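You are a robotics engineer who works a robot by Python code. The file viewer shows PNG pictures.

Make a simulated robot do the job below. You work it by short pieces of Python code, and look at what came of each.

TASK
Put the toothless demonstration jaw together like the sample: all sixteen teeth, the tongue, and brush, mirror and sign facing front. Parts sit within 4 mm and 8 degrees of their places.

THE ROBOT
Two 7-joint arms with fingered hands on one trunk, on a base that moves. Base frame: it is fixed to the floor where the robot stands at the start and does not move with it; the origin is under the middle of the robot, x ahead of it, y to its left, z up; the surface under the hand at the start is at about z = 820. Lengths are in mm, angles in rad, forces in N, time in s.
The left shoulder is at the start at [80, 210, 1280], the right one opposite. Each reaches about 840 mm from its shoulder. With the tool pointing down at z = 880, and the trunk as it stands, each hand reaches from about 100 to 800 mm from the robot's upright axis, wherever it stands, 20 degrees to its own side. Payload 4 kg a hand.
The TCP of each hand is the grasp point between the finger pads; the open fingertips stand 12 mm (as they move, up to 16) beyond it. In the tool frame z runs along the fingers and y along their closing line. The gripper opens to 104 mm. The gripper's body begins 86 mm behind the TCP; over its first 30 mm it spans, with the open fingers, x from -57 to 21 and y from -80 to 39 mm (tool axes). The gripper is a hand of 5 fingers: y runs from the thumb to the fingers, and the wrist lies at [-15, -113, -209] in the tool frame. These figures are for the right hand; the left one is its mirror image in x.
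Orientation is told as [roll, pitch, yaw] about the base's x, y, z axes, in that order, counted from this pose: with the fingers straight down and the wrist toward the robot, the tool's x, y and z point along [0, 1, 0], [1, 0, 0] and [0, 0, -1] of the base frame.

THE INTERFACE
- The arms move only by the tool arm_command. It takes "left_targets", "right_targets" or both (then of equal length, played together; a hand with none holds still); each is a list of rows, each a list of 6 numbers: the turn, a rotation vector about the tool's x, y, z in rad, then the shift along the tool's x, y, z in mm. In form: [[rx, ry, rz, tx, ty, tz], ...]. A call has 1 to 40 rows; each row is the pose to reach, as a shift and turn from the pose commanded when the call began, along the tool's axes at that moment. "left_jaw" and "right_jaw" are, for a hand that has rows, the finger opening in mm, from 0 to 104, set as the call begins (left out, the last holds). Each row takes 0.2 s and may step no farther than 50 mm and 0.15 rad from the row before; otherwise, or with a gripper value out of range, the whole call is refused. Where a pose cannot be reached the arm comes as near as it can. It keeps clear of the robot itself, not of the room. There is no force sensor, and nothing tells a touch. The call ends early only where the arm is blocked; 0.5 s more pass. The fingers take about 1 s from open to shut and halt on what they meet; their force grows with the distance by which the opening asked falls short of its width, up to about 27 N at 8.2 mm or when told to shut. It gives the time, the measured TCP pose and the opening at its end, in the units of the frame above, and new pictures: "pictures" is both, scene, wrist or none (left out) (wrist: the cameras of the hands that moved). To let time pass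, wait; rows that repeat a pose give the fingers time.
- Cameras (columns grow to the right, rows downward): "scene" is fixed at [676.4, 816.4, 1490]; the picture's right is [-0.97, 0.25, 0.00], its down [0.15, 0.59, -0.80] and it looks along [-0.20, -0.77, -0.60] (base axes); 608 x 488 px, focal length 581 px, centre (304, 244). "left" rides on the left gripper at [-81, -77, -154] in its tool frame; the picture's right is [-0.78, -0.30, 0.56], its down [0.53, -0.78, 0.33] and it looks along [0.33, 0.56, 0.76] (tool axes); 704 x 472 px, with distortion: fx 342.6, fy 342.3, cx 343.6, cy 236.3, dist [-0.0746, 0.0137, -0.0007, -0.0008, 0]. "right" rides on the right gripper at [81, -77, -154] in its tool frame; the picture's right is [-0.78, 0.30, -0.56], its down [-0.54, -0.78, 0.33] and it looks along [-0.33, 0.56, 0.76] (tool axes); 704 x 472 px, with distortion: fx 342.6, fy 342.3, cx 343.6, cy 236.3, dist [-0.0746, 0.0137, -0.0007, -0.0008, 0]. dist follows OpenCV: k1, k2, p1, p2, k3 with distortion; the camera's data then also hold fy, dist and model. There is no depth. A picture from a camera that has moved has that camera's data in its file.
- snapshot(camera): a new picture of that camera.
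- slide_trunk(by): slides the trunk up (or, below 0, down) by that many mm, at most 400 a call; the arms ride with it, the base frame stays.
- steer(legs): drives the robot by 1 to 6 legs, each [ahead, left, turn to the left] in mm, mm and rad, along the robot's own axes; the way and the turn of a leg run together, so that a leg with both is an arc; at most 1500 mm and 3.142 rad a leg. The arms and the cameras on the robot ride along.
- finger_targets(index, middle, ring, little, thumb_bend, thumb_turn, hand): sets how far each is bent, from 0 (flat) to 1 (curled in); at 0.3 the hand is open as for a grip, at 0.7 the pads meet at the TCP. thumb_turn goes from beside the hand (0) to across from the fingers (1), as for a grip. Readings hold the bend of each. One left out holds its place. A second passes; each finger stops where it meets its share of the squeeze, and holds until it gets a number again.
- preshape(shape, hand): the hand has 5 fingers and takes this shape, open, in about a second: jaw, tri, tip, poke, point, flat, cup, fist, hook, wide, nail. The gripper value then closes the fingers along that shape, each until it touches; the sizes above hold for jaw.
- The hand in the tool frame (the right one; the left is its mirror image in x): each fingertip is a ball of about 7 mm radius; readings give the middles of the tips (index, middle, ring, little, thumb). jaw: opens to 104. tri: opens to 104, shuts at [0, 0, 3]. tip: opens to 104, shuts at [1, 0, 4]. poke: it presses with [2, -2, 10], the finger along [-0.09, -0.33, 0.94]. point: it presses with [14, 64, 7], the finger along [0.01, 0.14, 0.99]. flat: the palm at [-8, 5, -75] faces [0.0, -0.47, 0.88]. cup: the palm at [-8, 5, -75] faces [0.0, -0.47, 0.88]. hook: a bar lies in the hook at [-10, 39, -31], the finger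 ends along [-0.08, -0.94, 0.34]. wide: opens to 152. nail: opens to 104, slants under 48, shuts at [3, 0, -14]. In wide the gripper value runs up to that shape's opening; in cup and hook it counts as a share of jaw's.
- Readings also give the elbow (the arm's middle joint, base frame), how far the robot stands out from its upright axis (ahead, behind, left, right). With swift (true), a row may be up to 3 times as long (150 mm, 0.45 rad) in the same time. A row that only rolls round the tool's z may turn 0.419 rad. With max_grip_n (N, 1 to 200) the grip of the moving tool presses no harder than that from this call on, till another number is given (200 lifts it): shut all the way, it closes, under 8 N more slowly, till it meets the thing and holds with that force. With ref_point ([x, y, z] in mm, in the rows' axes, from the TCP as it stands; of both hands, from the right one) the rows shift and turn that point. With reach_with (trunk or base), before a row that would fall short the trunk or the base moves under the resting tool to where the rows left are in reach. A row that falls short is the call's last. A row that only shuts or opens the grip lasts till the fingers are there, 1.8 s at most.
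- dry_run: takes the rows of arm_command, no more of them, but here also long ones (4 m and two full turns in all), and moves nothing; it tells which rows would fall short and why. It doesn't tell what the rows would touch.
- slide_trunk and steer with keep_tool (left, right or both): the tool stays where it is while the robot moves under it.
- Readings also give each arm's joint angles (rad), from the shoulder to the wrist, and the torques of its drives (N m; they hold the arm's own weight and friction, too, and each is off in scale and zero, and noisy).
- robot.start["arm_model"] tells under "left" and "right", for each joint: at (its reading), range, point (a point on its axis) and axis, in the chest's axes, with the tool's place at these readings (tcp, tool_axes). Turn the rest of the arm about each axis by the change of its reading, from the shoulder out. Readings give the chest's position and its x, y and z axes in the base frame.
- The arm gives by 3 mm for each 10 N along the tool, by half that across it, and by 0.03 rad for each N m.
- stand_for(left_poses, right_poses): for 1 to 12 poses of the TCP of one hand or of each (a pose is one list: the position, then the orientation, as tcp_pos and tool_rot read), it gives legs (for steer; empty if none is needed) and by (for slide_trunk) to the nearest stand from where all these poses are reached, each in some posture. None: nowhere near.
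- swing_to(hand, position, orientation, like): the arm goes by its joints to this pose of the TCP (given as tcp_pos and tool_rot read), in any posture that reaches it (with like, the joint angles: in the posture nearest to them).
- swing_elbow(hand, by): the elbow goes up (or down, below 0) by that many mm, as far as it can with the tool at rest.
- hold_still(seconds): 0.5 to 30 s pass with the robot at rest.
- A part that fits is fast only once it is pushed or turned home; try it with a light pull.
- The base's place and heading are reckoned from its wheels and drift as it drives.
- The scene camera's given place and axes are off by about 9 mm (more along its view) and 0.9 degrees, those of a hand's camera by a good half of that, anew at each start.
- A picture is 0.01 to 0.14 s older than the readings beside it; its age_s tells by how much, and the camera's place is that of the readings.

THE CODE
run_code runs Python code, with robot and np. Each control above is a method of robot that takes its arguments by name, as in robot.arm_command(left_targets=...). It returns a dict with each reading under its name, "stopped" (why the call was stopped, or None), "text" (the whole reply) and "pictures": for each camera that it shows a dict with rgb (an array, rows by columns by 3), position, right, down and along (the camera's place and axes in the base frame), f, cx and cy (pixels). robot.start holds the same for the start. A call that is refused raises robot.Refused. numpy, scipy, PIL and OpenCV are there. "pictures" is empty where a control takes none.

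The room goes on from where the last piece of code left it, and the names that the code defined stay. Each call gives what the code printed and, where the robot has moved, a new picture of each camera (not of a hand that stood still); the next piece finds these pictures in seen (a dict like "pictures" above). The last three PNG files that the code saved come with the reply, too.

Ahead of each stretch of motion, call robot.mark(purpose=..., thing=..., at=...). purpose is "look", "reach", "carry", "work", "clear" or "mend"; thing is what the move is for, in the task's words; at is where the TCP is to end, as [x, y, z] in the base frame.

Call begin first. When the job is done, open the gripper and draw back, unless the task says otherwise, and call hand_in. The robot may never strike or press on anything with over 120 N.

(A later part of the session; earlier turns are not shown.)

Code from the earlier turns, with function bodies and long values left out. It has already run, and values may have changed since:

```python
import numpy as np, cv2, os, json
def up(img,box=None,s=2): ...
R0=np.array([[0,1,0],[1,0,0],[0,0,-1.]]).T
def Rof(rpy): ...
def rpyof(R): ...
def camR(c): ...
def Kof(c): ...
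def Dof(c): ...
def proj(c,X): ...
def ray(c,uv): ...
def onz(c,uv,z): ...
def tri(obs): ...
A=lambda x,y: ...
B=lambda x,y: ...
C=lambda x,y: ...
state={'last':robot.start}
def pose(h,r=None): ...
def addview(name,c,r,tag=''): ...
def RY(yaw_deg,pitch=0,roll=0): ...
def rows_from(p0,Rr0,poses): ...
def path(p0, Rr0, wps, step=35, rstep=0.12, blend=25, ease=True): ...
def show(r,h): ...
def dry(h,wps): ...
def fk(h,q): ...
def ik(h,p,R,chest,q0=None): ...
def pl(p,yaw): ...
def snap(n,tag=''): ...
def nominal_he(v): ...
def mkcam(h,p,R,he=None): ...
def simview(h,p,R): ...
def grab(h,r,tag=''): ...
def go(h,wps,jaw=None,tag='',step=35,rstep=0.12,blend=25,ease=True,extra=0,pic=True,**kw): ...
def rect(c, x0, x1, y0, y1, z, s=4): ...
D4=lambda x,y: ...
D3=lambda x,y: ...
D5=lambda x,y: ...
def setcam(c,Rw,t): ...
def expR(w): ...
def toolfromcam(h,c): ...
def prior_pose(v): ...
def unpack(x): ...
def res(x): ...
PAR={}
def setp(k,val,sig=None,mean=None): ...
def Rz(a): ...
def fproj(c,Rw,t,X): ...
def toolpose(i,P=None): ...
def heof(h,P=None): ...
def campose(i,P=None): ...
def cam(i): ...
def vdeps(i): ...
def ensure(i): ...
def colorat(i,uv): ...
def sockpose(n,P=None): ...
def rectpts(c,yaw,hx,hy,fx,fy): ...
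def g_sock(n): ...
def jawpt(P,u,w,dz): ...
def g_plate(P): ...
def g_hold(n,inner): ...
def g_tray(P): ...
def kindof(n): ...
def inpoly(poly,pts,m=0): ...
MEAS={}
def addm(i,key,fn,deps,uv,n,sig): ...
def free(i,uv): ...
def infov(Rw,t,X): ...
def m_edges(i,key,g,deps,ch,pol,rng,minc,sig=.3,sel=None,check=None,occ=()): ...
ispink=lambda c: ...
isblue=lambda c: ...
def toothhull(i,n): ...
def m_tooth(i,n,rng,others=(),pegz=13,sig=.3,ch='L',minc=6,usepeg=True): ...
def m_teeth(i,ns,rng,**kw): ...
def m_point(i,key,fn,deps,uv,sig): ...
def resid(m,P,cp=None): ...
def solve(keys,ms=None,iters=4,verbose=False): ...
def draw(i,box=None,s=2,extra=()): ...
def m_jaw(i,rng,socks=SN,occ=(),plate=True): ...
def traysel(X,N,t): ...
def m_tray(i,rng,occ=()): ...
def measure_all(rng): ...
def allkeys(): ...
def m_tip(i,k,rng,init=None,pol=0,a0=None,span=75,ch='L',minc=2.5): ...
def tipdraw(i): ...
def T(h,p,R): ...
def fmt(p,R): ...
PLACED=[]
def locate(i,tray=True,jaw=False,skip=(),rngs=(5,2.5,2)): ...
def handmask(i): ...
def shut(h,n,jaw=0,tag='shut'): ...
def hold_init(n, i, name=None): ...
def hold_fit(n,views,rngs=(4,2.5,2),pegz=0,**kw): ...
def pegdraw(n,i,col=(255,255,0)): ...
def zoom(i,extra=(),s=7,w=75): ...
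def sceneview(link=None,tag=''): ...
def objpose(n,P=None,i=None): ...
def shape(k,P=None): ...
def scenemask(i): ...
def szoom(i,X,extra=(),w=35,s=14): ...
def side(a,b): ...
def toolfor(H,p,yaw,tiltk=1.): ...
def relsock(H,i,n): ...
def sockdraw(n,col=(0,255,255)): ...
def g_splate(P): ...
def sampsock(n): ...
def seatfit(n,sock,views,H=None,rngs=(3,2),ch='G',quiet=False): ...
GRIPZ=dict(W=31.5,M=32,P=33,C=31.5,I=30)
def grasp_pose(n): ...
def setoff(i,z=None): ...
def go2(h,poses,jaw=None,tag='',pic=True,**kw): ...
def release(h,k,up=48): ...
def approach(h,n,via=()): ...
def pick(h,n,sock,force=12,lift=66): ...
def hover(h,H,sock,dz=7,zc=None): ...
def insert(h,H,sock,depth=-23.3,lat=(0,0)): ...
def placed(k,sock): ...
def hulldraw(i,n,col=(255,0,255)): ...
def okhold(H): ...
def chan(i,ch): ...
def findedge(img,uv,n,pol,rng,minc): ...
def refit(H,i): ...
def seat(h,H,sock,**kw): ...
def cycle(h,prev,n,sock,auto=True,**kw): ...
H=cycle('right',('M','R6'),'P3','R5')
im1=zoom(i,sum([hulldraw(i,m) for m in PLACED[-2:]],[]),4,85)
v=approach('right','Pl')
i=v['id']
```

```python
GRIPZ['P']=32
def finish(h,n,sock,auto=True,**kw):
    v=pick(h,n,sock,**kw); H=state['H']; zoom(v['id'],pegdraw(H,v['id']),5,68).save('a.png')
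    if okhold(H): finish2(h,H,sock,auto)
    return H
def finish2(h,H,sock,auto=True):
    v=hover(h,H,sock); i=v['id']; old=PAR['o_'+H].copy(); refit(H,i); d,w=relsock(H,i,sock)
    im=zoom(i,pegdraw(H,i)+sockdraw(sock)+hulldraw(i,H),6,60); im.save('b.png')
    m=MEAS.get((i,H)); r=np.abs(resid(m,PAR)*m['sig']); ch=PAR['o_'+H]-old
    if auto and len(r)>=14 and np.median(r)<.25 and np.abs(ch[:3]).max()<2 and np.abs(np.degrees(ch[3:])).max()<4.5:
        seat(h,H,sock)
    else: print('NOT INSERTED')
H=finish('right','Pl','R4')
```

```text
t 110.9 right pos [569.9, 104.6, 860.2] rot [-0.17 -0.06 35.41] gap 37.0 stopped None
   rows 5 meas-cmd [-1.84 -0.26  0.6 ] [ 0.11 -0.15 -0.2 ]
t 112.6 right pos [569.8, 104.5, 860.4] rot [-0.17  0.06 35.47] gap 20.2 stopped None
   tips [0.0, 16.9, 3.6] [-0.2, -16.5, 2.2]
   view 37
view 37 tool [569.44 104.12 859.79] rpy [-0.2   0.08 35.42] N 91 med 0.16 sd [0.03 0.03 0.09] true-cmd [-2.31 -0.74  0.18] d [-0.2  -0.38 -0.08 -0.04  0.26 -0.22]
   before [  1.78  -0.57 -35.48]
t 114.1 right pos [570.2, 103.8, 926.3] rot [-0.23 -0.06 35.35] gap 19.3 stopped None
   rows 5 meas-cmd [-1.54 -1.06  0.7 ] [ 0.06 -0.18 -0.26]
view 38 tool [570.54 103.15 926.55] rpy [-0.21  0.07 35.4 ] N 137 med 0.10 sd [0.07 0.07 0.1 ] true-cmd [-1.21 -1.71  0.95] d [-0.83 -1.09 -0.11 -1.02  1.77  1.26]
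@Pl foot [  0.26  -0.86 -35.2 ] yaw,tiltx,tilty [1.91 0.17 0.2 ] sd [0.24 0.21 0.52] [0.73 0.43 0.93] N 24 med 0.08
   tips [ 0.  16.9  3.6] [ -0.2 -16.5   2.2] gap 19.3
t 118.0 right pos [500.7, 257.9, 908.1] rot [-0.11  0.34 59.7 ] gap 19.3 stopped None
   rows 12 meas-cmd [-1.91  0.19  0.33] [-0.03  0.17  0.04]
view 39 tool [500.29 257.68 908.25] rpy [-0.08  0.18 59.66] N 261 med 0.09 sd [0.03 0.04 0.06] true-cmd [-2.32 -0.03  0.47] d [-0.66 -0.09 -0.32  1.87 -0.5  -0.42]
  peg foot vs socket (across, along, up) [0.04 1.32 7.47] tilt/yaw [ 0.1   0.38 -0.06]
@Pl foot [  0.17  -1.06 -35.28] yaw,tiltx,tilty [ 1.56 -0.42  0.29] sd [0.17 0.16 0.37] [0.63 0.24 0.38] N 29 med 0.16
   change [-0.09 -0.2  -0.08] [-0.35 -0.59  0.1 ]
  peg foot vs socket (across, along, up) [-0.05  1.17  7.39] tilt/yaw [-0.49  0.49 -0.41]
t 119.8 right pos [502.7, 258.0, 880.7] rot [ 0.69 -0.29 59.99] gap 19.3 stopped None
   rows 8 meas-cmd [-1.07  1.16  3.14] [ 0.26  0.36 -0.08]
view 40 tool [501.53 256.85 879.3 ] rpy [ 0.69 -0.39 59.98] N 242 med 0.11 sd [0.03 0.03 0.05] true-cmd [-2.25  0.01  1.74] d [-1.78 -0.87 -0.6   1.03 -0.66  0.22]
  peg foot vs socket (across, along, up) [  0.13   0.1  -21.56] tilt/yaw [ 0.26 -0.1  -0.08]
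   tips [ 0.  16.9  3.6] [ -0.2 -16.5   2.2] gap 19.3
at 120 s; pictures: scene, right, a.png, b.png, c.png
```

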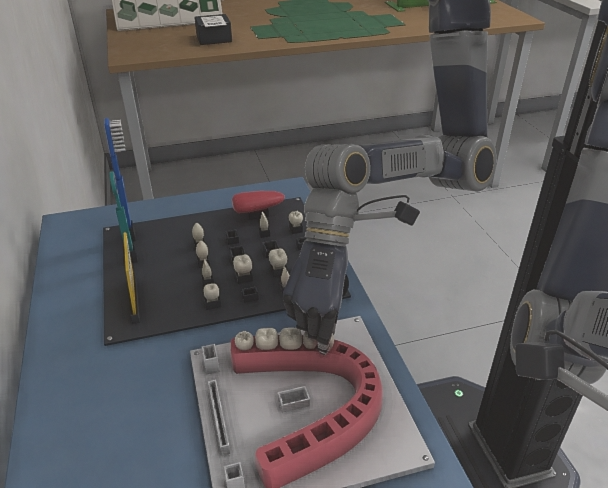

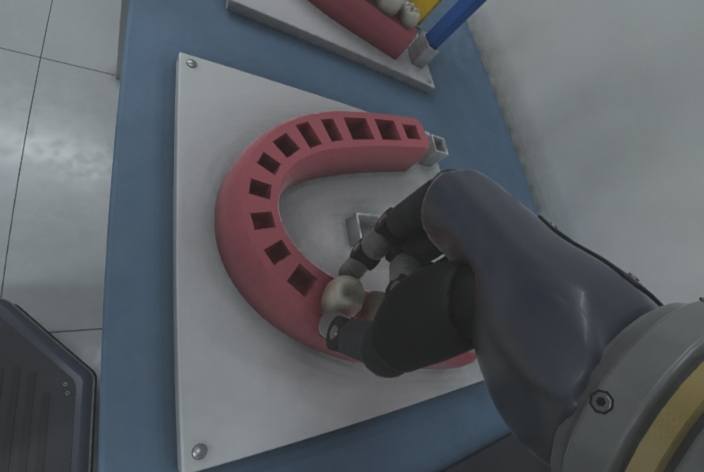

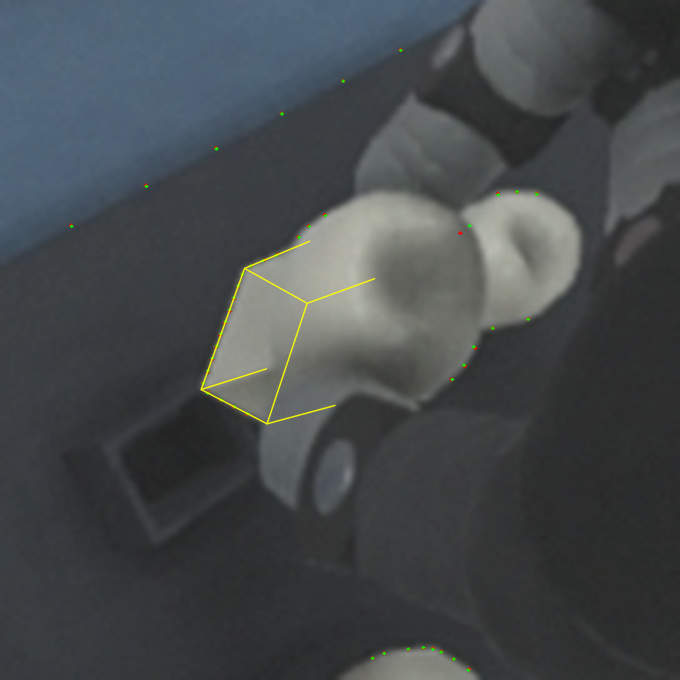

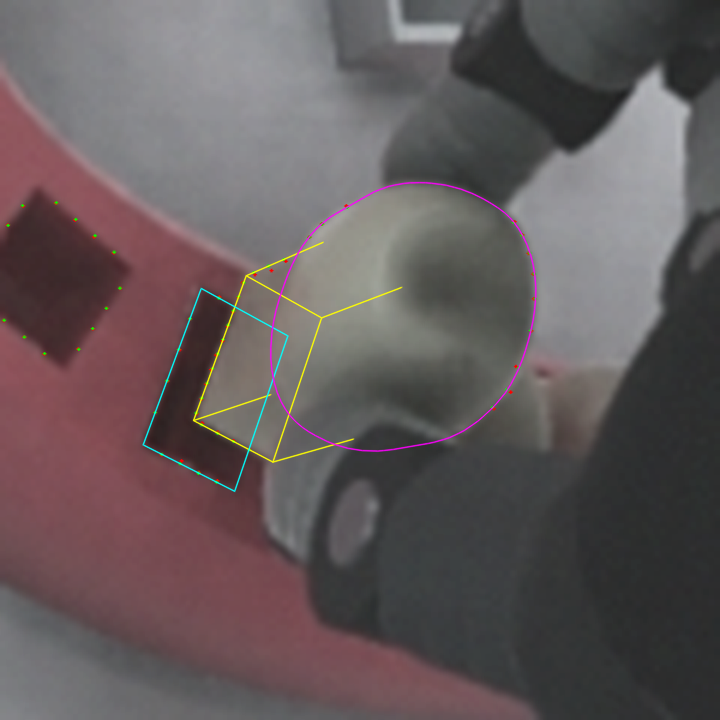

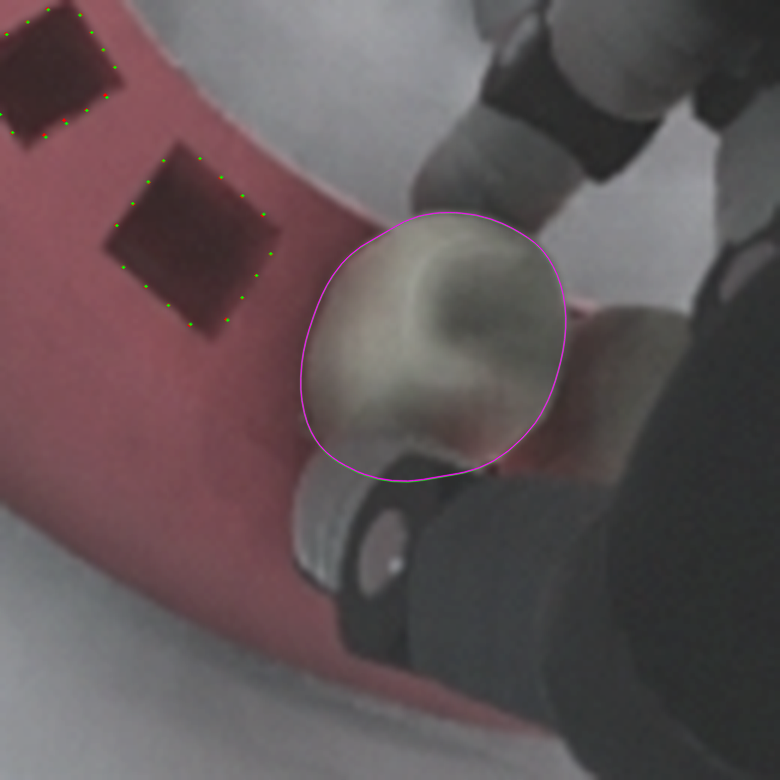

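```python
def cycle(h,prev,n,sock,auto=True,via=(),**kw):
    im1=None
    if prev:
        v=release(h,prev[0]); placed(*prev); locate(v['id'],jaw=True); i=v['id']
        im1=zoom(i,sum([hulldraw(i,m) for m in PLACED[-2:]],[]),4,85)
    approach(h,n,via); v=pick(h,n,sock,**kw); H=state['H']; im=zoom(v['id'],pegdraw(H,v['id']),5,68)
    (side(im1,im) if im1 else im).save('a.png')
    if okhold(H): finish2(h,H,sock,auto)
    return H
GRIPZ['I']=31.5
H=cycle('right',('P','R4'),'C2','R3')
```

```text
t 122.5 right pos [502.0, 254.9, 926.4] rot [ 0.69 -0.29 59.99] gap 36.3 stopped None
   rows 7 meas-cmd [-1.77 -1.94  0.84] [ 0.26  0.36 -0.08]
view 41 tool [501.54 255.35 926.26] rpy [ 0.68 -0.36 59.97] N 251 med 0.10 sd [0.04 0.05 0.07] true-cmd [-2.23 -1.48  0.7 ] d [-0.19  0.25 -0.23  0.87 -0.05  0.33]
t 125.7 right pos [649.3, -79.4, 898.1] rot [0.29 0.06 1.26] gap 33.7 stopped None
   rows 13 meas-cmd [-1.38 -0.21  1.23] [0.5  0.06 0.05]
view 42 tool [648.8  -79.64 898.08] rpy [0.18 0.01 1.28] N 157 med 0.14 sd [0.05 0.03 0.07] true-cmd [-1.88 -0.45  1.2 ] d [-0.52 -0.09 -0.07 -0.55  0.83  0.04]
t 127.4 right pos [650.3, -80.7, 859.4] rot [-0.4   0.34  1.32] gap 33.7 stopped None
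   rows 5 meas-cmd [-1.53 -1.49  0.3 ] [-0.01  0.35  0.14]
t 128.9 right pos [650.4, -80.7, 859.6] rot [-0.4   0.23  1.32] gap 17.0 stopped None
   tips [0.2, 12.8, 3.9] [-0.2, -15.7, 2.2]
   view 43
view 43 tool [649.91 -80.15 858.69] rpy [-0.45  0.2   1.3 ] N 129 med 0.15 sd [0.05 0.02 0.07] true-cmd [-1.92 -0.94 -0.42] d [-0.82  0.1  -0.1  -0.1   0.72  0.3 ]
   before [  0.47   0.75 -34.37]
t 130.5 right pos [651.5, -81.3, 925.1] rot [-0.52  0.23  1.32] gap 16.6 stopped None
   rows 5 meas-cmd [-0.33 -2.09 -0.  ] [-0.13  0.23  0.14]
view 44 tool [650.71 -80.88 924.96] rpy [-0.48  0.13  1.28] N 131 med 0.11 sd [0.08 0.05 0.09] true-cmd [-1.12 -1.67 -0.15] d [-1.01 -0.29 -0.12  0.28  0.01  0.31]
@C2 foot [  0.18   0.19 -34.18] yaw,tiltx,tilty [ 0.82 -0.08 -1.35] sd [0.22 0.21 0.54] [0.92 0.24 0.23] N 28 med 0.11
   tips [ 0.2 12.8  3.9] [ -0.2 -15.7   2.2] gap 16.6
t 135.3 right pos [485.4, 269.6, 906.9] rot [ 0.11  1.49 48.41] gap 16.9 stopped None
   rows 19 meas-cmd [-0.91 -0.25  0.15] [ 0.04  0.24 -0.15]
view 45 tool [483.77 269.57 907.45] rpy [ 0.12  1.42 48.33] N 252 med 0.10 sd [0.03 0.04 0.06] true-cmd [-2.54 -0.29  0.71] d [-1.49 -0.56  0.45  0.36 -0.67  0.14]
  peg foot vs socket (across, along, up) [-0.38  0.02  7.71] tilt/yaw [ 0.03  0.08 -0.22]
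@C2 foot [  0.24   0.63 -34.45] yaw,tiltx,tilty [-1.47 -0.43 -0.18] sd [0.17 0.16 0.38] [0.85 0.21 0.24] N 28 med 0.14
   change [ 0.06  0.43 -0.28] [-2.28 -0.35  1.17]
  peg foot vs socket (across, along, up) [-0.24  0.48  7.43] tilt/yaw [-0.32  1.24 -2.5 ]
t 137.3 right pos [484.7, 269.2, 878.0] rot [ 0.52  0.23 50.88] gap 16.7 stopped None
   rows 8 meas-cmd [-1.85  0.05  1.28] [ 0.11  0.29 -0.19]
view 46 tool [484.27 268.63 877.71] rpy [ 0.49  0.09 50.91] N 226 med 0.11 sd [0.03 0.04 0.06] true-cmd [-2.28 -0.52  0.99] d [-0.78 -0.97 -0.04  0.39 -0.53  0.93]
  peg foot vs socket (across, along, up) [  0.05  -0.32 -22.31] tilt/yaw [ 0.05 -0.09  0.07]
   tips [ 0.2 12.8  3.9] [  0.4 -15.8   2.3] gap 16.7
at 137 s; pictures: scene, right, a.png, b.png, c.png
```

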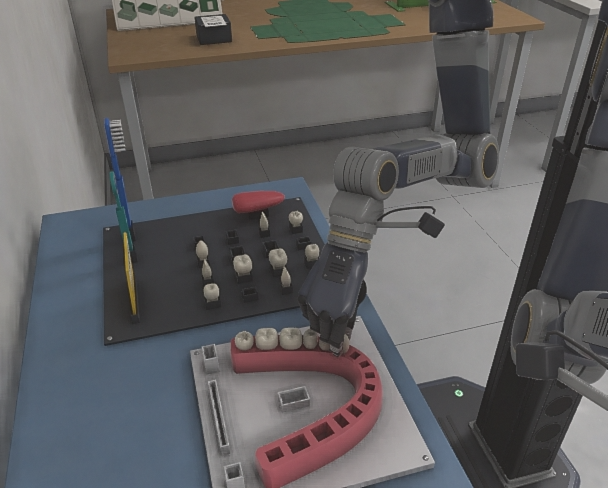

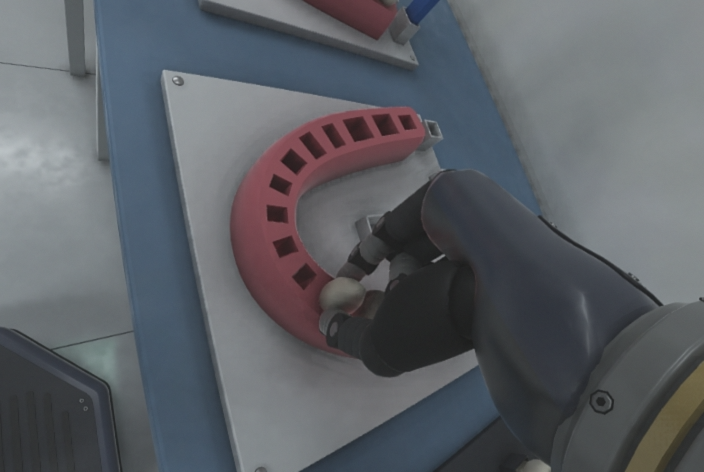

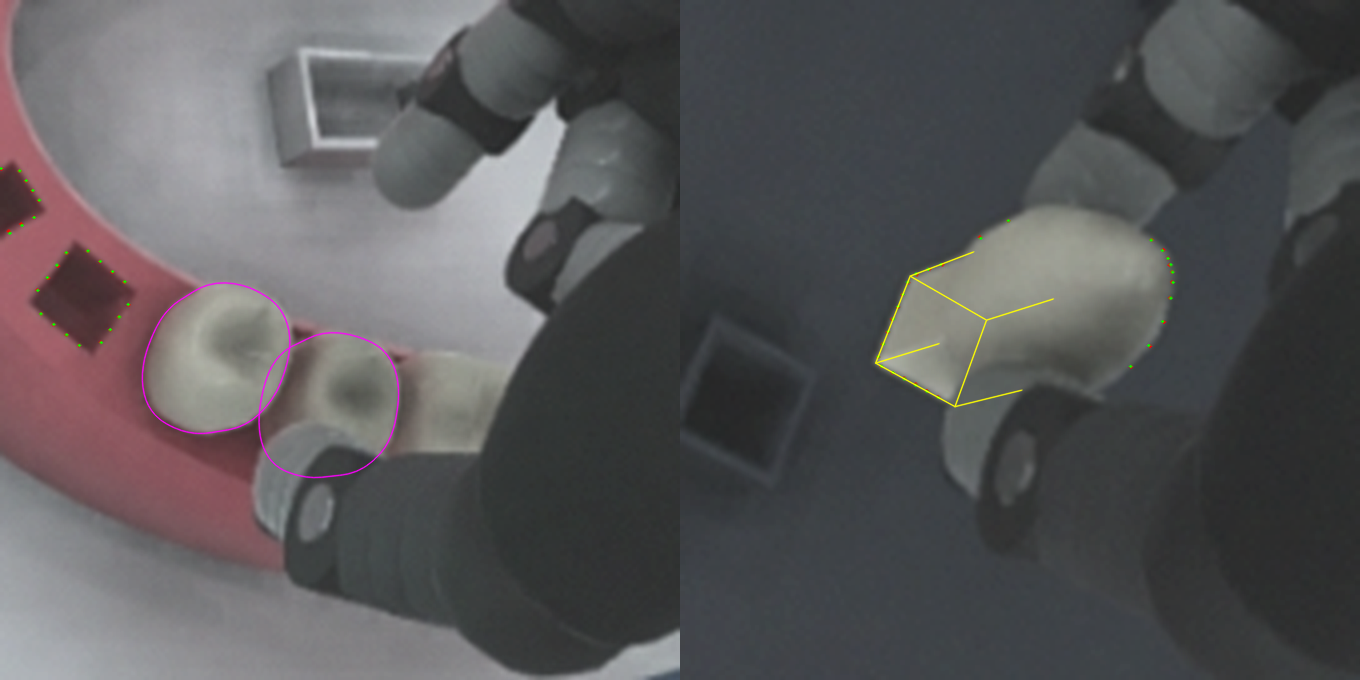

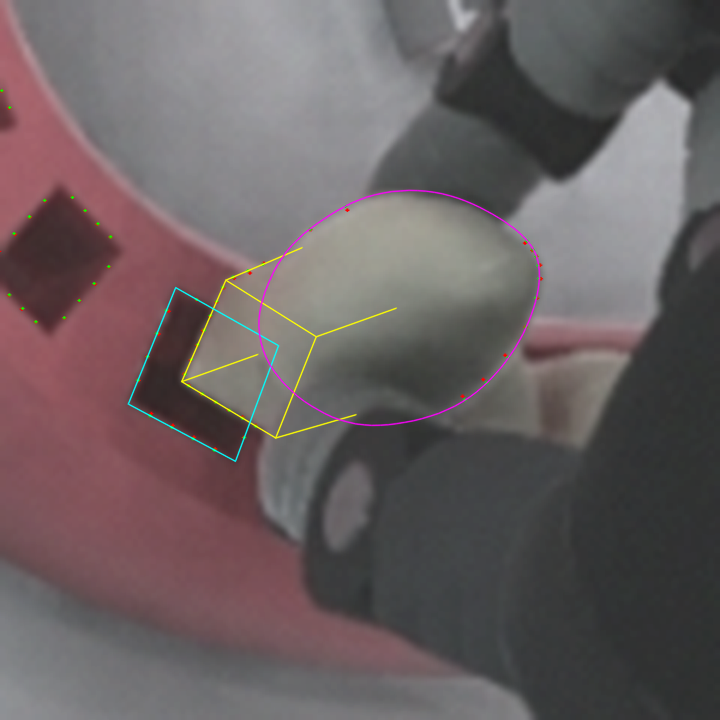

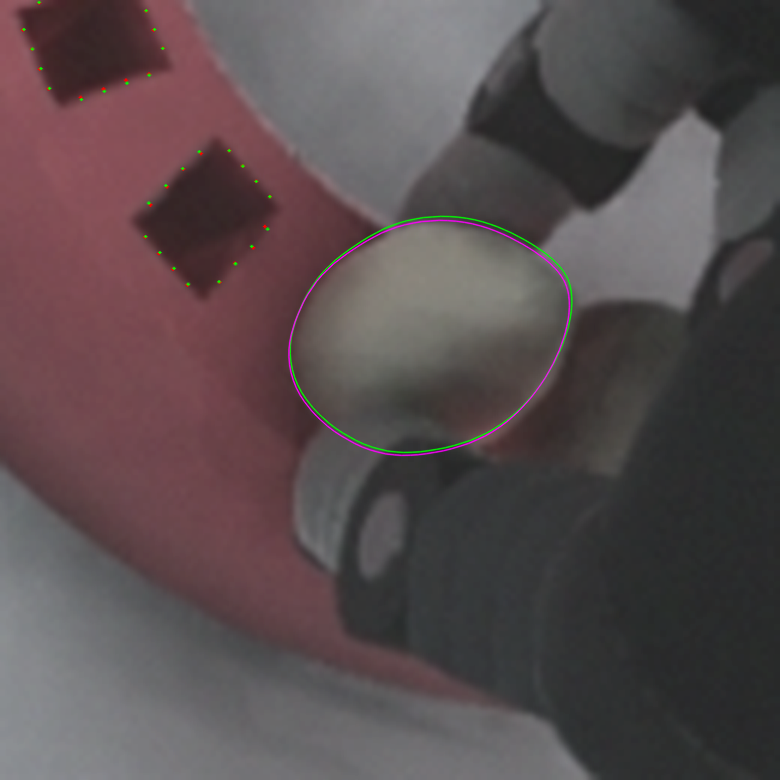

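```python
v=release('right','C'); placed('C','R3'); locate(v['id'],jaw=True); i=v['id']
im1=zoom(i,sum([hulldraw(i,m) for m in PLACED[-2:]],[]),4,85)
GRIPZ['I']=31
approach('right','I3'); v=pick('right','I3','R2',force=10); H=state['H']; i=v['id']
side(im1,zoom(i,pegdraw(H,i)+hulldraw(i,H),6,56)).save('a.png')
si=sceneview(i); szoom(si,toolpose(i)[0]-[0,0,10],pegdraw(H,si),30,12).save('b.png'); print(okhold(H))
```

```text
t 139.9 right pos [485.8, 268.6, 925.5] rot [ 0.4   0.17 50.99] gap 35.0 stopped None
   rows 7 meas-cmd [-0.75 -0.55  0.78] [ 0.08  0.17 -0.08]
view 47 tool [485.46 267.85 924.64] rpy [ 0.42  0.09 50.91] N 241 med 0.09 sd [0.04 0.05 0.07] true-cmd [-1.08 -1.3  -0.08] d [-0.43 -0.64 -0.11  1.05 -0.78 -0.58]
t 143.6 right pos [524.7, -81.0, 892.7] rot [0.11 0.17 1.38] gap 27.3 stopped None
   rows 13 meas-cmd [-3.09  0.95  0.06] [0.5  0.19 0.19]
view 48 tool [525.5  -81.69 892.51] rpy [0.02 0.17 1.34] N 282 med 0.11 sd [0.03 0.03 0.06] true-cmd [-2.29  0.26 -0.13] d [-0.1  -0.9  -0.04 -0.72  0.94 -0.81]
t 145.5 right pos [527.5, -82.0, 859.0] rot [0.11 0.17 1.38] gap 27.3 stopped None
   rows 5 meas-cmd [-0.7   0.67  0.4 ] [0.52 0.36 0.29]
t 147.1 right pos [527.7, -81.8, 859.0] rot [0.11 0.17 1.38] gap 10.4 stopped None
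   tips [0.6, 10.8, 3.3] [0.2, -12.7, 2.4]
   view 49
view 49 tool [526.24 -81.63 859.72] rpy [-0.01  0.15  1.33] N 266 med 0.17 sd [0.02 0.02 0.05] true-cmd [-1.96  1.04  1.12] d [-1.07  0.55  0.56 -0.92  0.93  0.27]
   before [  0.05  -0.77 -35.42]
t 148.6 right pos [527.2, -81.9, 924.2] rot [0.11 0.17 1.38] gap 10.5 stopped None
   rows 5 meas-cmd [-1.    0.77 -0.4 ] [0.52 0.36 0.29]
view 50 tool [527.14 -82.43 924.32] rpy [0.01 0.14 1.38] N 246 med 0.09 sd [0.04 0.05 0.07] true-cmd [-1.06  0.24 -0.28] d [-0.56 -0.55 -0.21 -1.11 -0.34 -0.39]
@I3 foot [ -1.23  -0.81 -35.29] yaw,tiltx,tilty [ 3.06 -0.09  3.41] sd [0.24 0.22 0.55] [1.24 0.26 0.35] N 24 med 0.09
   tips [ 0.6 10.8  3.3] [  0.2 -12.7   2.4] gap 10.5
True
at 150 s; pictures: scene, right, a.png, b.png
```

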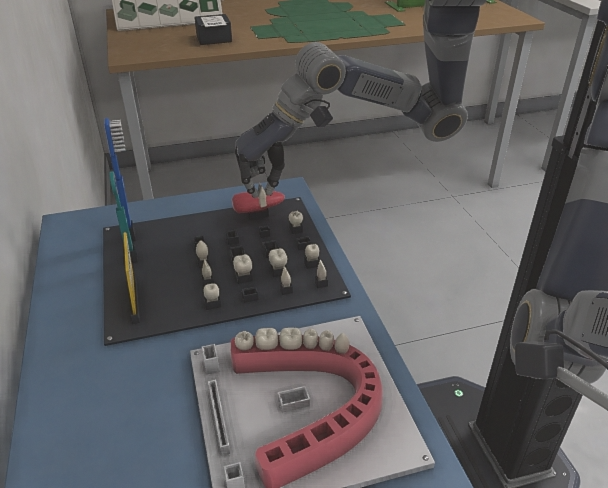

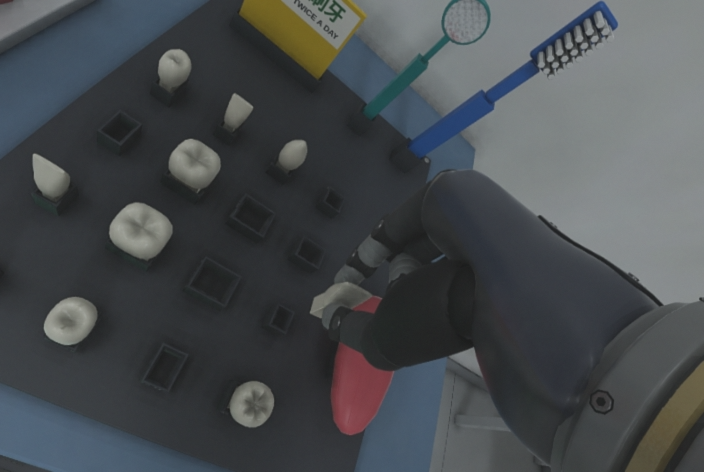

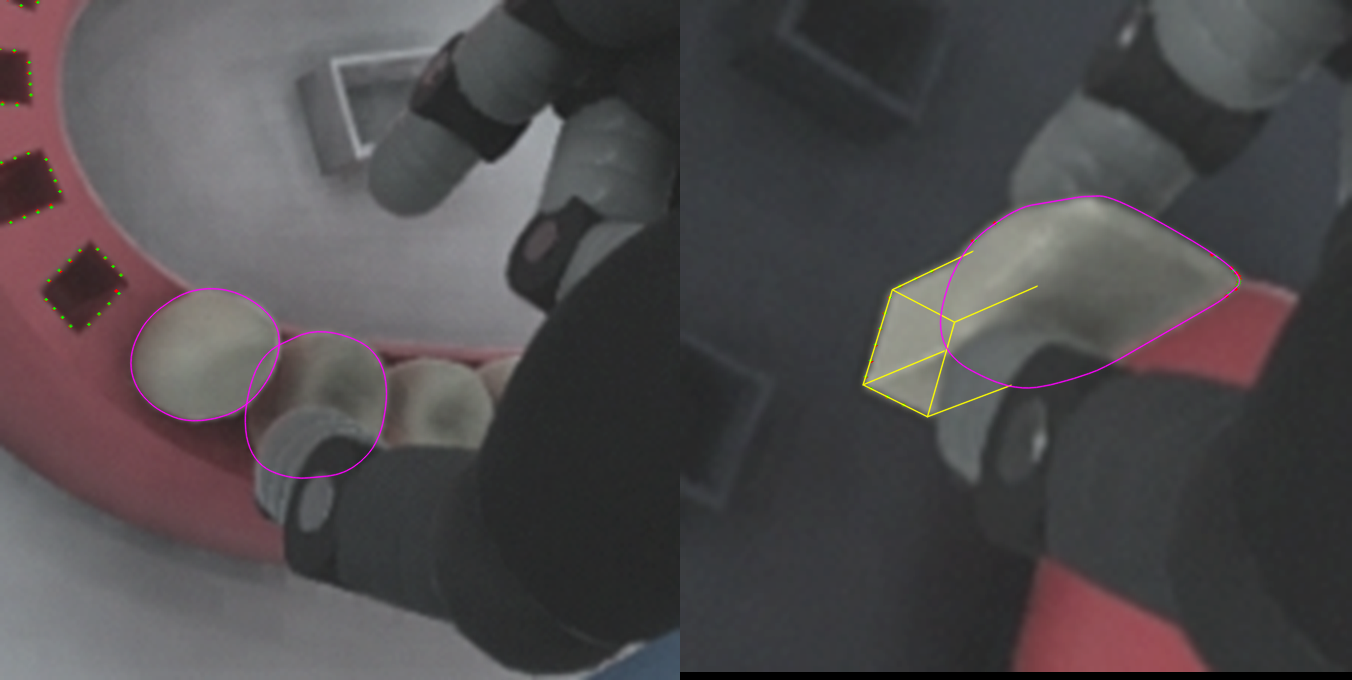

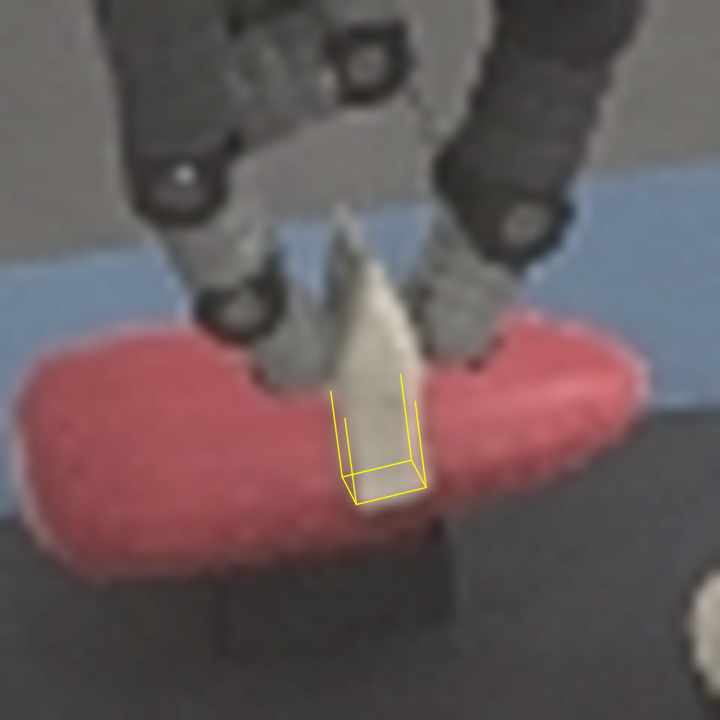

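```python
finish2('right',H,'R2')
```

```text
t 156.2 right pos [470.8, 285.2, 907.3] rot [ 0.23 -3.5  29.28] gap 9.4 stopped None
   rows 18 meas-cmd [-0.04 -0.98 -0.58] [0.25 0.2  0.01]
view 52 tool [470.09 285.24 908.87] rpy [ 0.35 -3.58 29.26] N 228 med 0.12 sd [0.04 0.04 0.07] true-cmd [-0.74 -0.94  0.99] d [-0.6  -0.58  0.86  0.82 -0.1   0.42]
  peg foot vs socket (across, along, up) [ 1.28 -1.37  7.99] tilt/yaw [ 0.25 -0.18  0.22]
@I3 foot [ -0.97  -0.22 -35.23] yaw,tiltx,tilty [ 2.77 -0.78  2.47] sd [0.19 0.16 0.38] [1.09 0.22 0.31] N 24 med 0.13
   change [0.26 0.59 0.06] [-0.29 -0.69 -0.95]
  peg foot vs socket (across, along, up) [ 1.5  -0.74  8.07] tilt/yaw [-0.48 -1.09 -0.09]
t 158.1 right pos [468.8, 285.5, 879.2] rot [ 0.52 -2.41 29.16] gap 9.4 stopped None
   rows 8 meas-cmd [-1.01 -0.61  1.69] [ 0.14  0.1  -0.18]
view 53 tool [467.93 286.08 879.34] rpy [ 0.61 -2.39 29.14] N 210 med 0.12 sd [0.04 0.03 0.06] true-cmd [-1.89 -0.02  1.83] d [-0.44  0.04  0.13  0.03  0.41 -0.18]
  peg foot vs socket (across, along, up) [ -0.52   1.3  -21.47] tilt/yaw [-0.16  0.08 -0.2 ]
   tips [ 0.6 10.8  3.3] [ -0.1 -11.9   3.1] gap 9.4
at 158 s; pictures: scene, right, b.png, c.png
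```

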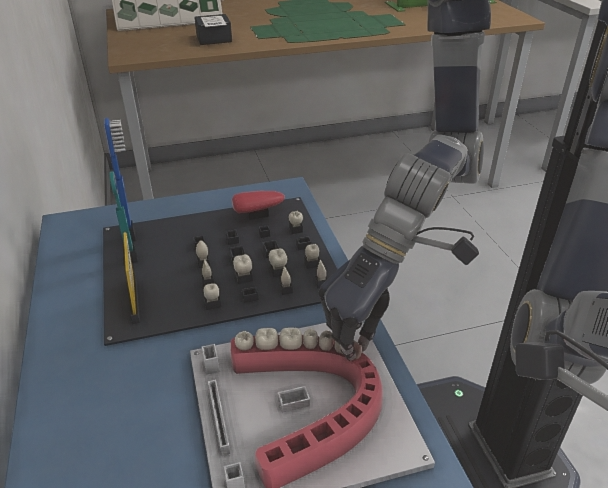

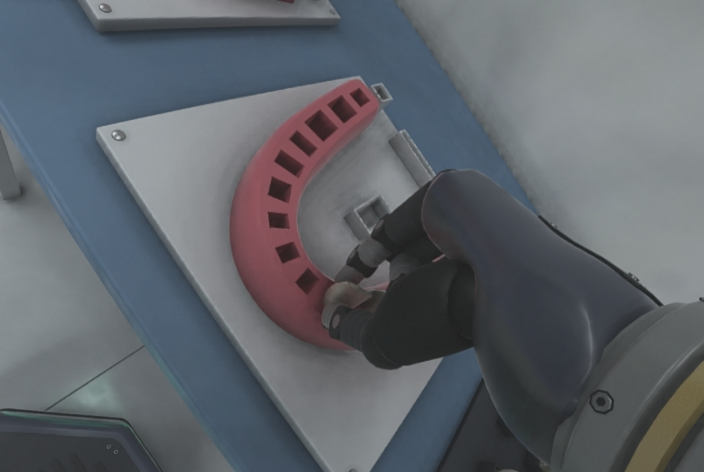

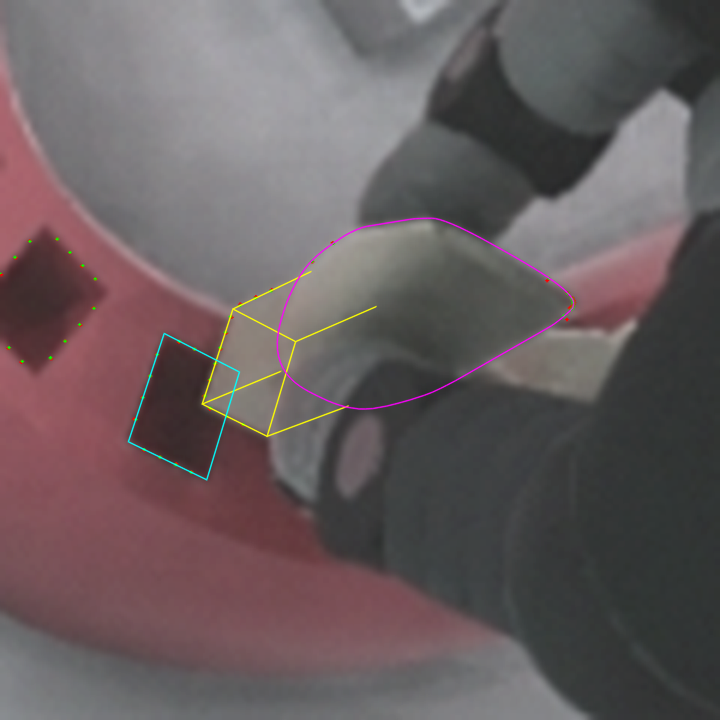

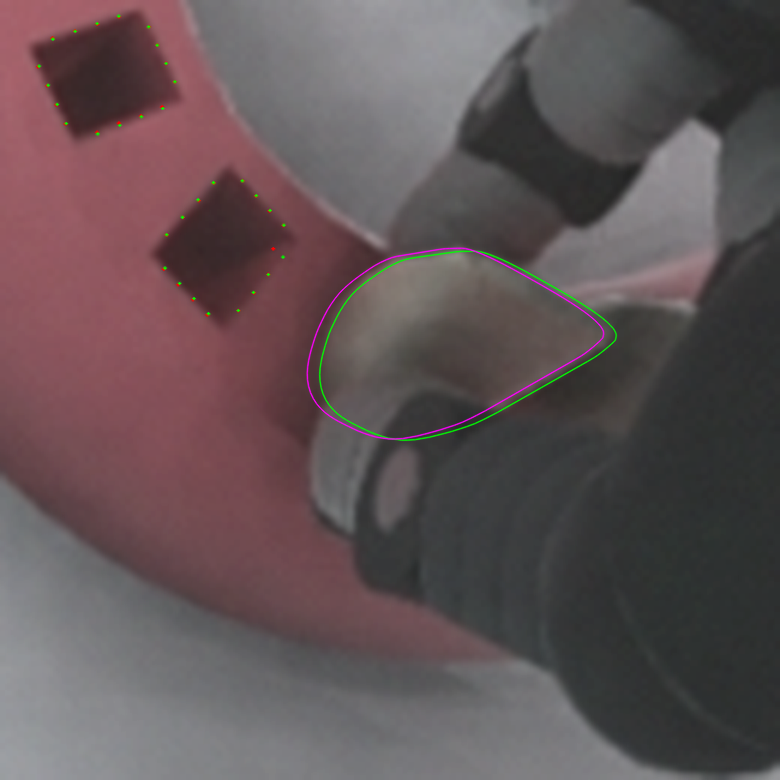

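```python
H=cycle('right',('I','R2'),'I1','R1',force=10)
```

```text
t 160.8 right pos [468.6, 284.6, 926.8] rot [ 0.52 -2.35 29.34] gap 28.0 stopped None
   rows 7 meas-cmd [-1.21 -1.51  1.29] [ 0.11  0.15 -0.01]
view 54 tool [467.51 285.65 927.04] rpy [ 0.58 -2.41 29.22] N 225 med 0.10 sd [0.05 0.05 0.07] true-cmd [-2.3  -0.45  1.53] d [-0.78  0.13 -0.18  0.86 -0.18 -1.27]
t 163.6 right pos [649.2, 31.0, 892.5] rot [-0.29 -0.06  1.15] gap 28.0 stopped None
   rows 12 meas-cmd [-0.5  -0.95 -0.14] [0.12 0.12 0.06]
view 55 tool [648.27  31.13 893.05] rpy [-0.15  0.06  1.13] N 104 med 0.09 sd [0.04 0.04 0.08] true-cmd [-1.43 -0.82  0.41] d [-0.62 -0.68  0.17  0.95  1.47 -0.25]
t 165.3 right pos [647.6, 32.5, 858.9] rot [-0.29 -0.06  1.15] gap 28.0 stopped None
   rows 5 meas-cmd [-1.24 -0.53  0.3 ] [-0.02  0.17 -0.06]
t 166.8 right pos [648.1, 32.4, 859.3] rot [-0.29 -0.17  1.15] gap 8.1 stopped None
   tips [1.0, 9.9, 4.3] [0.0, -13.5, 3.6]
   view 56
view 56 tool [648.06  32.3  858.66] rpy [-0.17 -0.01  1.12] N 90 med 0.11 sd [0.03 0.03 0.08] true-cmd [-0.78 -0.73  0.05] d [-0.12  0.11 -0.52  1.34  1.87 -0.28]
   before [ -0.35   0.03 -34.35]
t 168.3 right pos [648.2, 32.2, 925.0] rot [-0.29 -0.17  1.15] gap 8.0 stopped None
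   rows 5 meas-cmd [-0.64 -0.83  0.4 ] [-0.02  0.06 -0.06]
view 57 tool [647.56  32.07 924.35] rpy [-0.2  -0.08  1.12] N 91 med 0.10 sd [0.07 0.06 0.1 ] true-cmd [-1.27 -0.97 -0.25] d [-0.92 -0.21 -0.48  1.26  1.48 -0.82]
@I1 foot [ -2.3   -0.09 -34.33] yaw,tiltx,tilty [ 0.32 -1.51  1.01] sd [0.24 0.22 0.55] [1.19 0.24 0.32] N 25 med 0.07
   tips [1.2 9.9 4. ] [  0.  -13.5   3.6] gap 8.0
t 173.0 right pos [463.5, 305.6, 908.3] rot [ 1.32 -0.97 11.29] gap 7.3 stopped None
   rows 17 meas-cmd [-0.9   0.81  1.37] [ 0.21  0.17 -0.04]
view 58 tool [462.27 304.27 907.96] rpy [ 1.21 -1.04 11.25] N 218 med 0.12 sd [0.04 0.04 0.07] true-cmd [-2.13 -0.52  1.03] d [-1.1  -0.95 -0.64 -1.24 -0.68 -0.34]
  peg foot vs socket (across, along, up) [-1.26  0.54  8.03] tilt/yaw [-0.3  -0.03 -0.08]
@I1 foot [ -2.55   0.52 -34.35] yaw,tiltx,tilty [ 0.65 -1.62  1.41] sd [0.17 0.16 0.38] [1.02 0.21 0.27] N 26 med 0.15
   change [-0.25  0.6  -0.02] [ 0.33 -0.12  0.41]
  peg foot vs socket (across, along, up) [-1.48  1.16  8.02] tilt/yaw [-0.41  0.38  0.25]
t 174.9 right pos [464.5, 303.7, 878.7] rot [ 1.83 -1.2  11.29] gap 8.4 stopped None
   rows 8 meas-cmd [-1.42  0.01  2.06] [0.28 0.34 0.22]
view 59 tool [463.92 303.05 878.69] rpy [ 1.75 -1.09 11.3 ] N 203 med 0.15 sd [0.04 0.03 0.06] true-cmd [-2.   -0.64  2.05] d [-0.78 -0.43  0.51 -0.47  2.56  0.16]
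  peg foot vs socket (across, along, up) [ -0.07  -0.09 -21.23] tilt/yaw [0.13 0.32 0.32]
   tips [1.2 9.9 4. ] [ -0.7 -14.6   2.1] gap 8.4
at 175 s; pictures: scene, right, a.png, b.png, c.png
```

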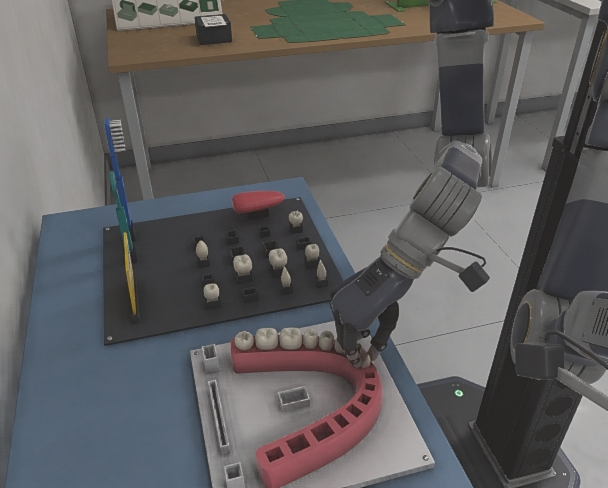

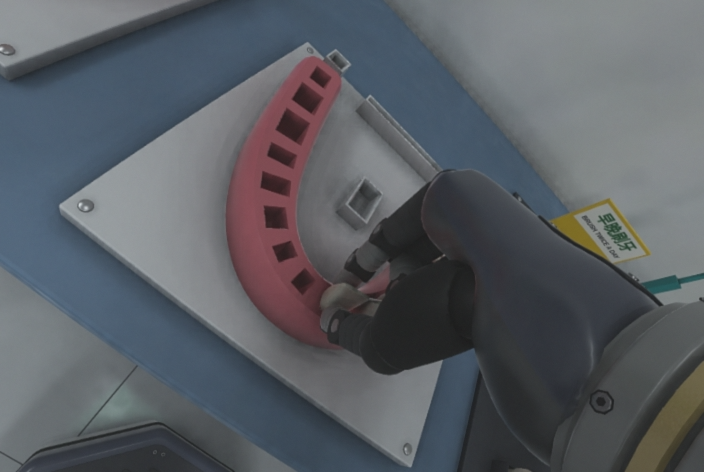

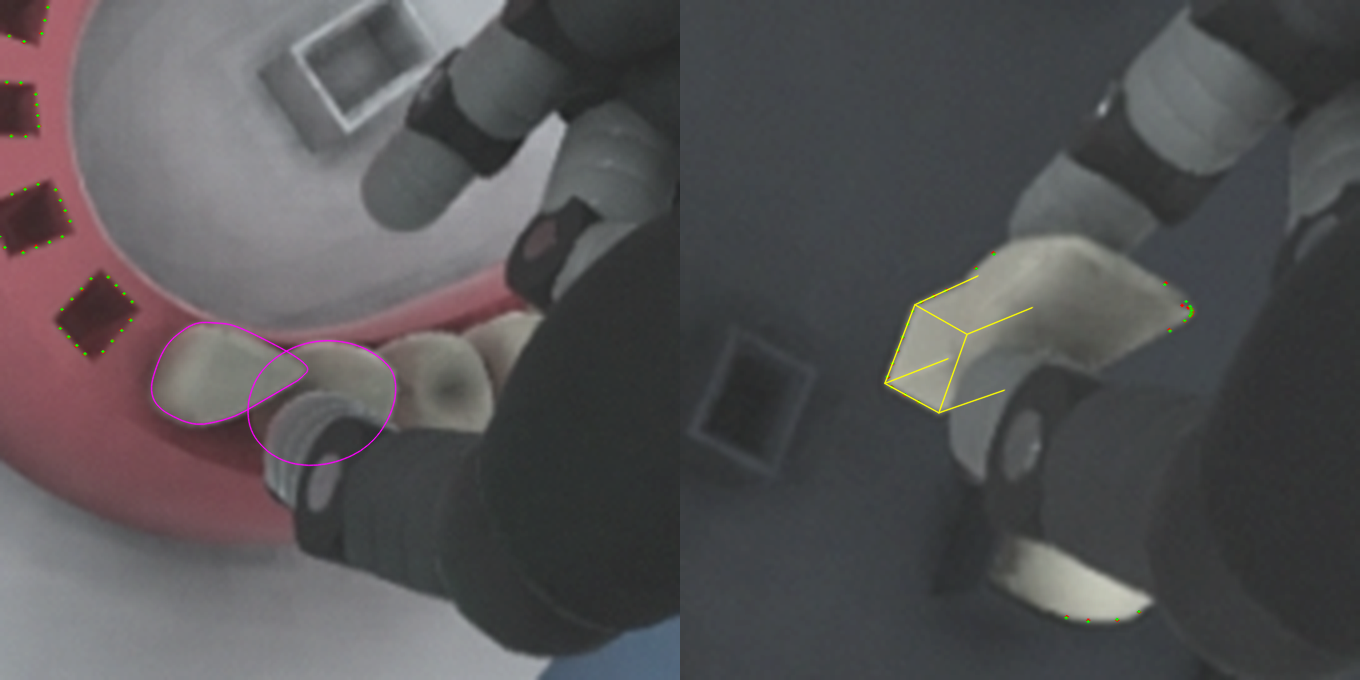

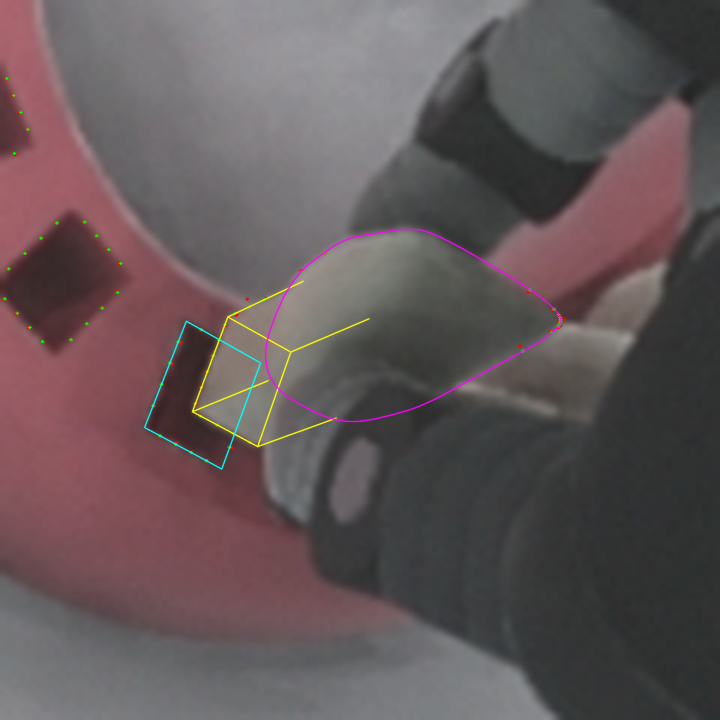

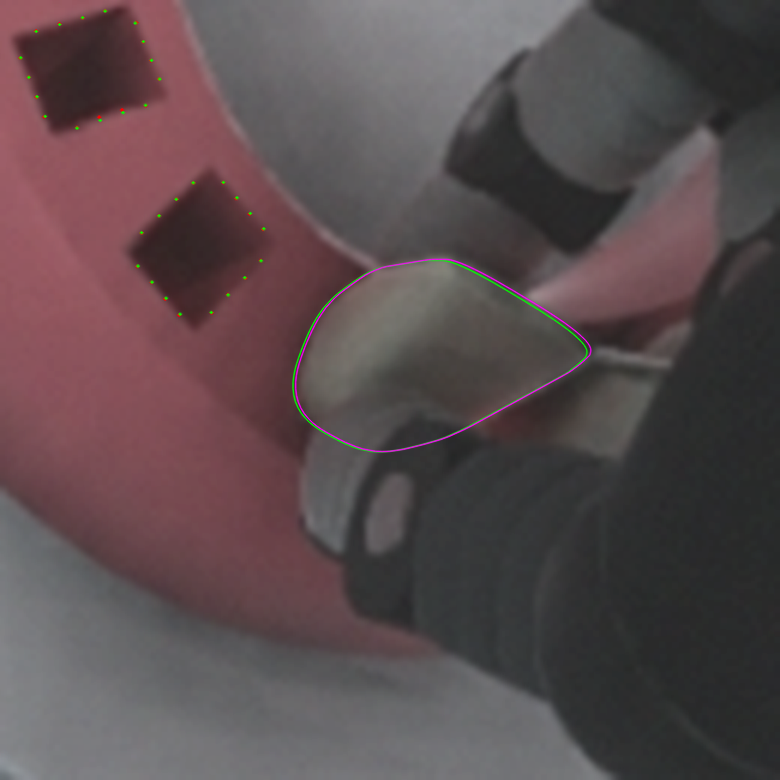

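```python
r=state['last']; print(r['chest position'],r['right_joint angles'],r['right_elbow'])
chest=np.array(r['chest position'])
for n in ('L1','L2','L3','L4'):
    c,y=sockpose(n)
    print(n,ik('right',c+[0,0,13],Rz(y)@R0,chest,np.array(r['right_joint angles'])),ik('right',c+[0,0,75],Rz(y)@R0,chest,np.array(r['right_joint angles'])))
    print(dry('right',[(c+[0,0,75],Rz(y)@R0),(c+[0,0,13],Rz(y)@R0)]).split('\n')[0])
for n in ('W2','M1','M3','P1','P2','C1'):
    p,R=grasp_pose(n); print(n,ik('left',p,R,chest),ik('left',p+[0,0,70],R,chest)[1])
```

```text
[123.0, 141.5, 1280.5] [-1.553, 0.36, 0.545, 1.511, -0.642, -1.321, 0.805] [194.3, 18.1, 994.2]
L1 (array([-1.54,  0.57,  0.53,  1.24, -0.88, -1.49,  1.17]), np.float64(0.001389418539653542)) (array([-1.54,  0.64,  0.51,  1.35, -0.9 , -1.62,  1.05]), np.float64(0.0011891022982760456))
every row is in reach
L2 (array([-1.46,  0.77,  0.5 ,  0.91, -0.99, -1.62,  1.55]), np.float64(0.0032353285167823)) (array([-1.47,  0.83,  0.49,  1.04, -1.02, -1.74,  1.43]), np.float64(0.002671568456074984))
every row is in reach
L3 (array([-1.32,  1.  ,  0.45,  0.5 , -0.98, -1.69,  1.92]), np.float64(0.007591855026334192)) (array([-1.36,  1.03,  0.46,  0.67, -1.02, -1.82,  1.79]), np.float64(0.005468117249361243))
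every row is in reach
L4 (array([-1.17,  1.23,  0.36,  0.03, -0.87, -1.63,  2.25]), np.float64(7.649309608175918)) (array([-1.2 ,  1.27,  0.39,  0.17, -0.91, -1.79,  2.14]), np.float64(0.019323499356873036))
right hand would fall short: row 2 (row 2: joint 4 at its end (1 is at the shoulder); short by 30.0 mm and 0.0 rad; the last pose is in reach with the trunk moved by -50.0 mm; with reach_with the robot looks for a place from which the rows are in reach)
W2 (array([-0.95,  0.64, -0.52,  1.07, -0.33, -1.53,  1.41]), np.float64(0.00416877130679714)) 0.0035227461243614996
M1 (array([-0.54,  0.5 , -0.47,  1.26, -0.33, -1.36,  1.04]), np.float64(0.0032241896371411013)) 0.0026535682749011117
M3 (array([-0.57,  0.39, -0.55,  1.42, -0.38, -1.47,  1.13]), np.float64(0.0033012374181490595)) 0.0027752281043544372
P1 (array([-0.4 ,  0.51, -0.39,  1.23, -0.28, -1.25,  0.83]), np.float64(0.0029352975641394577)) 0.0023421939434341487
P2 (array([-0.61,  0.3 , -0.65,  1.54, -0.43, -1.57,  1.23]), np.float64(0.0034886137576839752)) 0.002998855048370642
C1 (array([-0.66,  0.78, -0.39,  0.8 , -0.29, -1.2 ,  1.07]), np.float64(0.0046486995975673585)) 0.003636817603593118
at 178 s; pictures: scene
```

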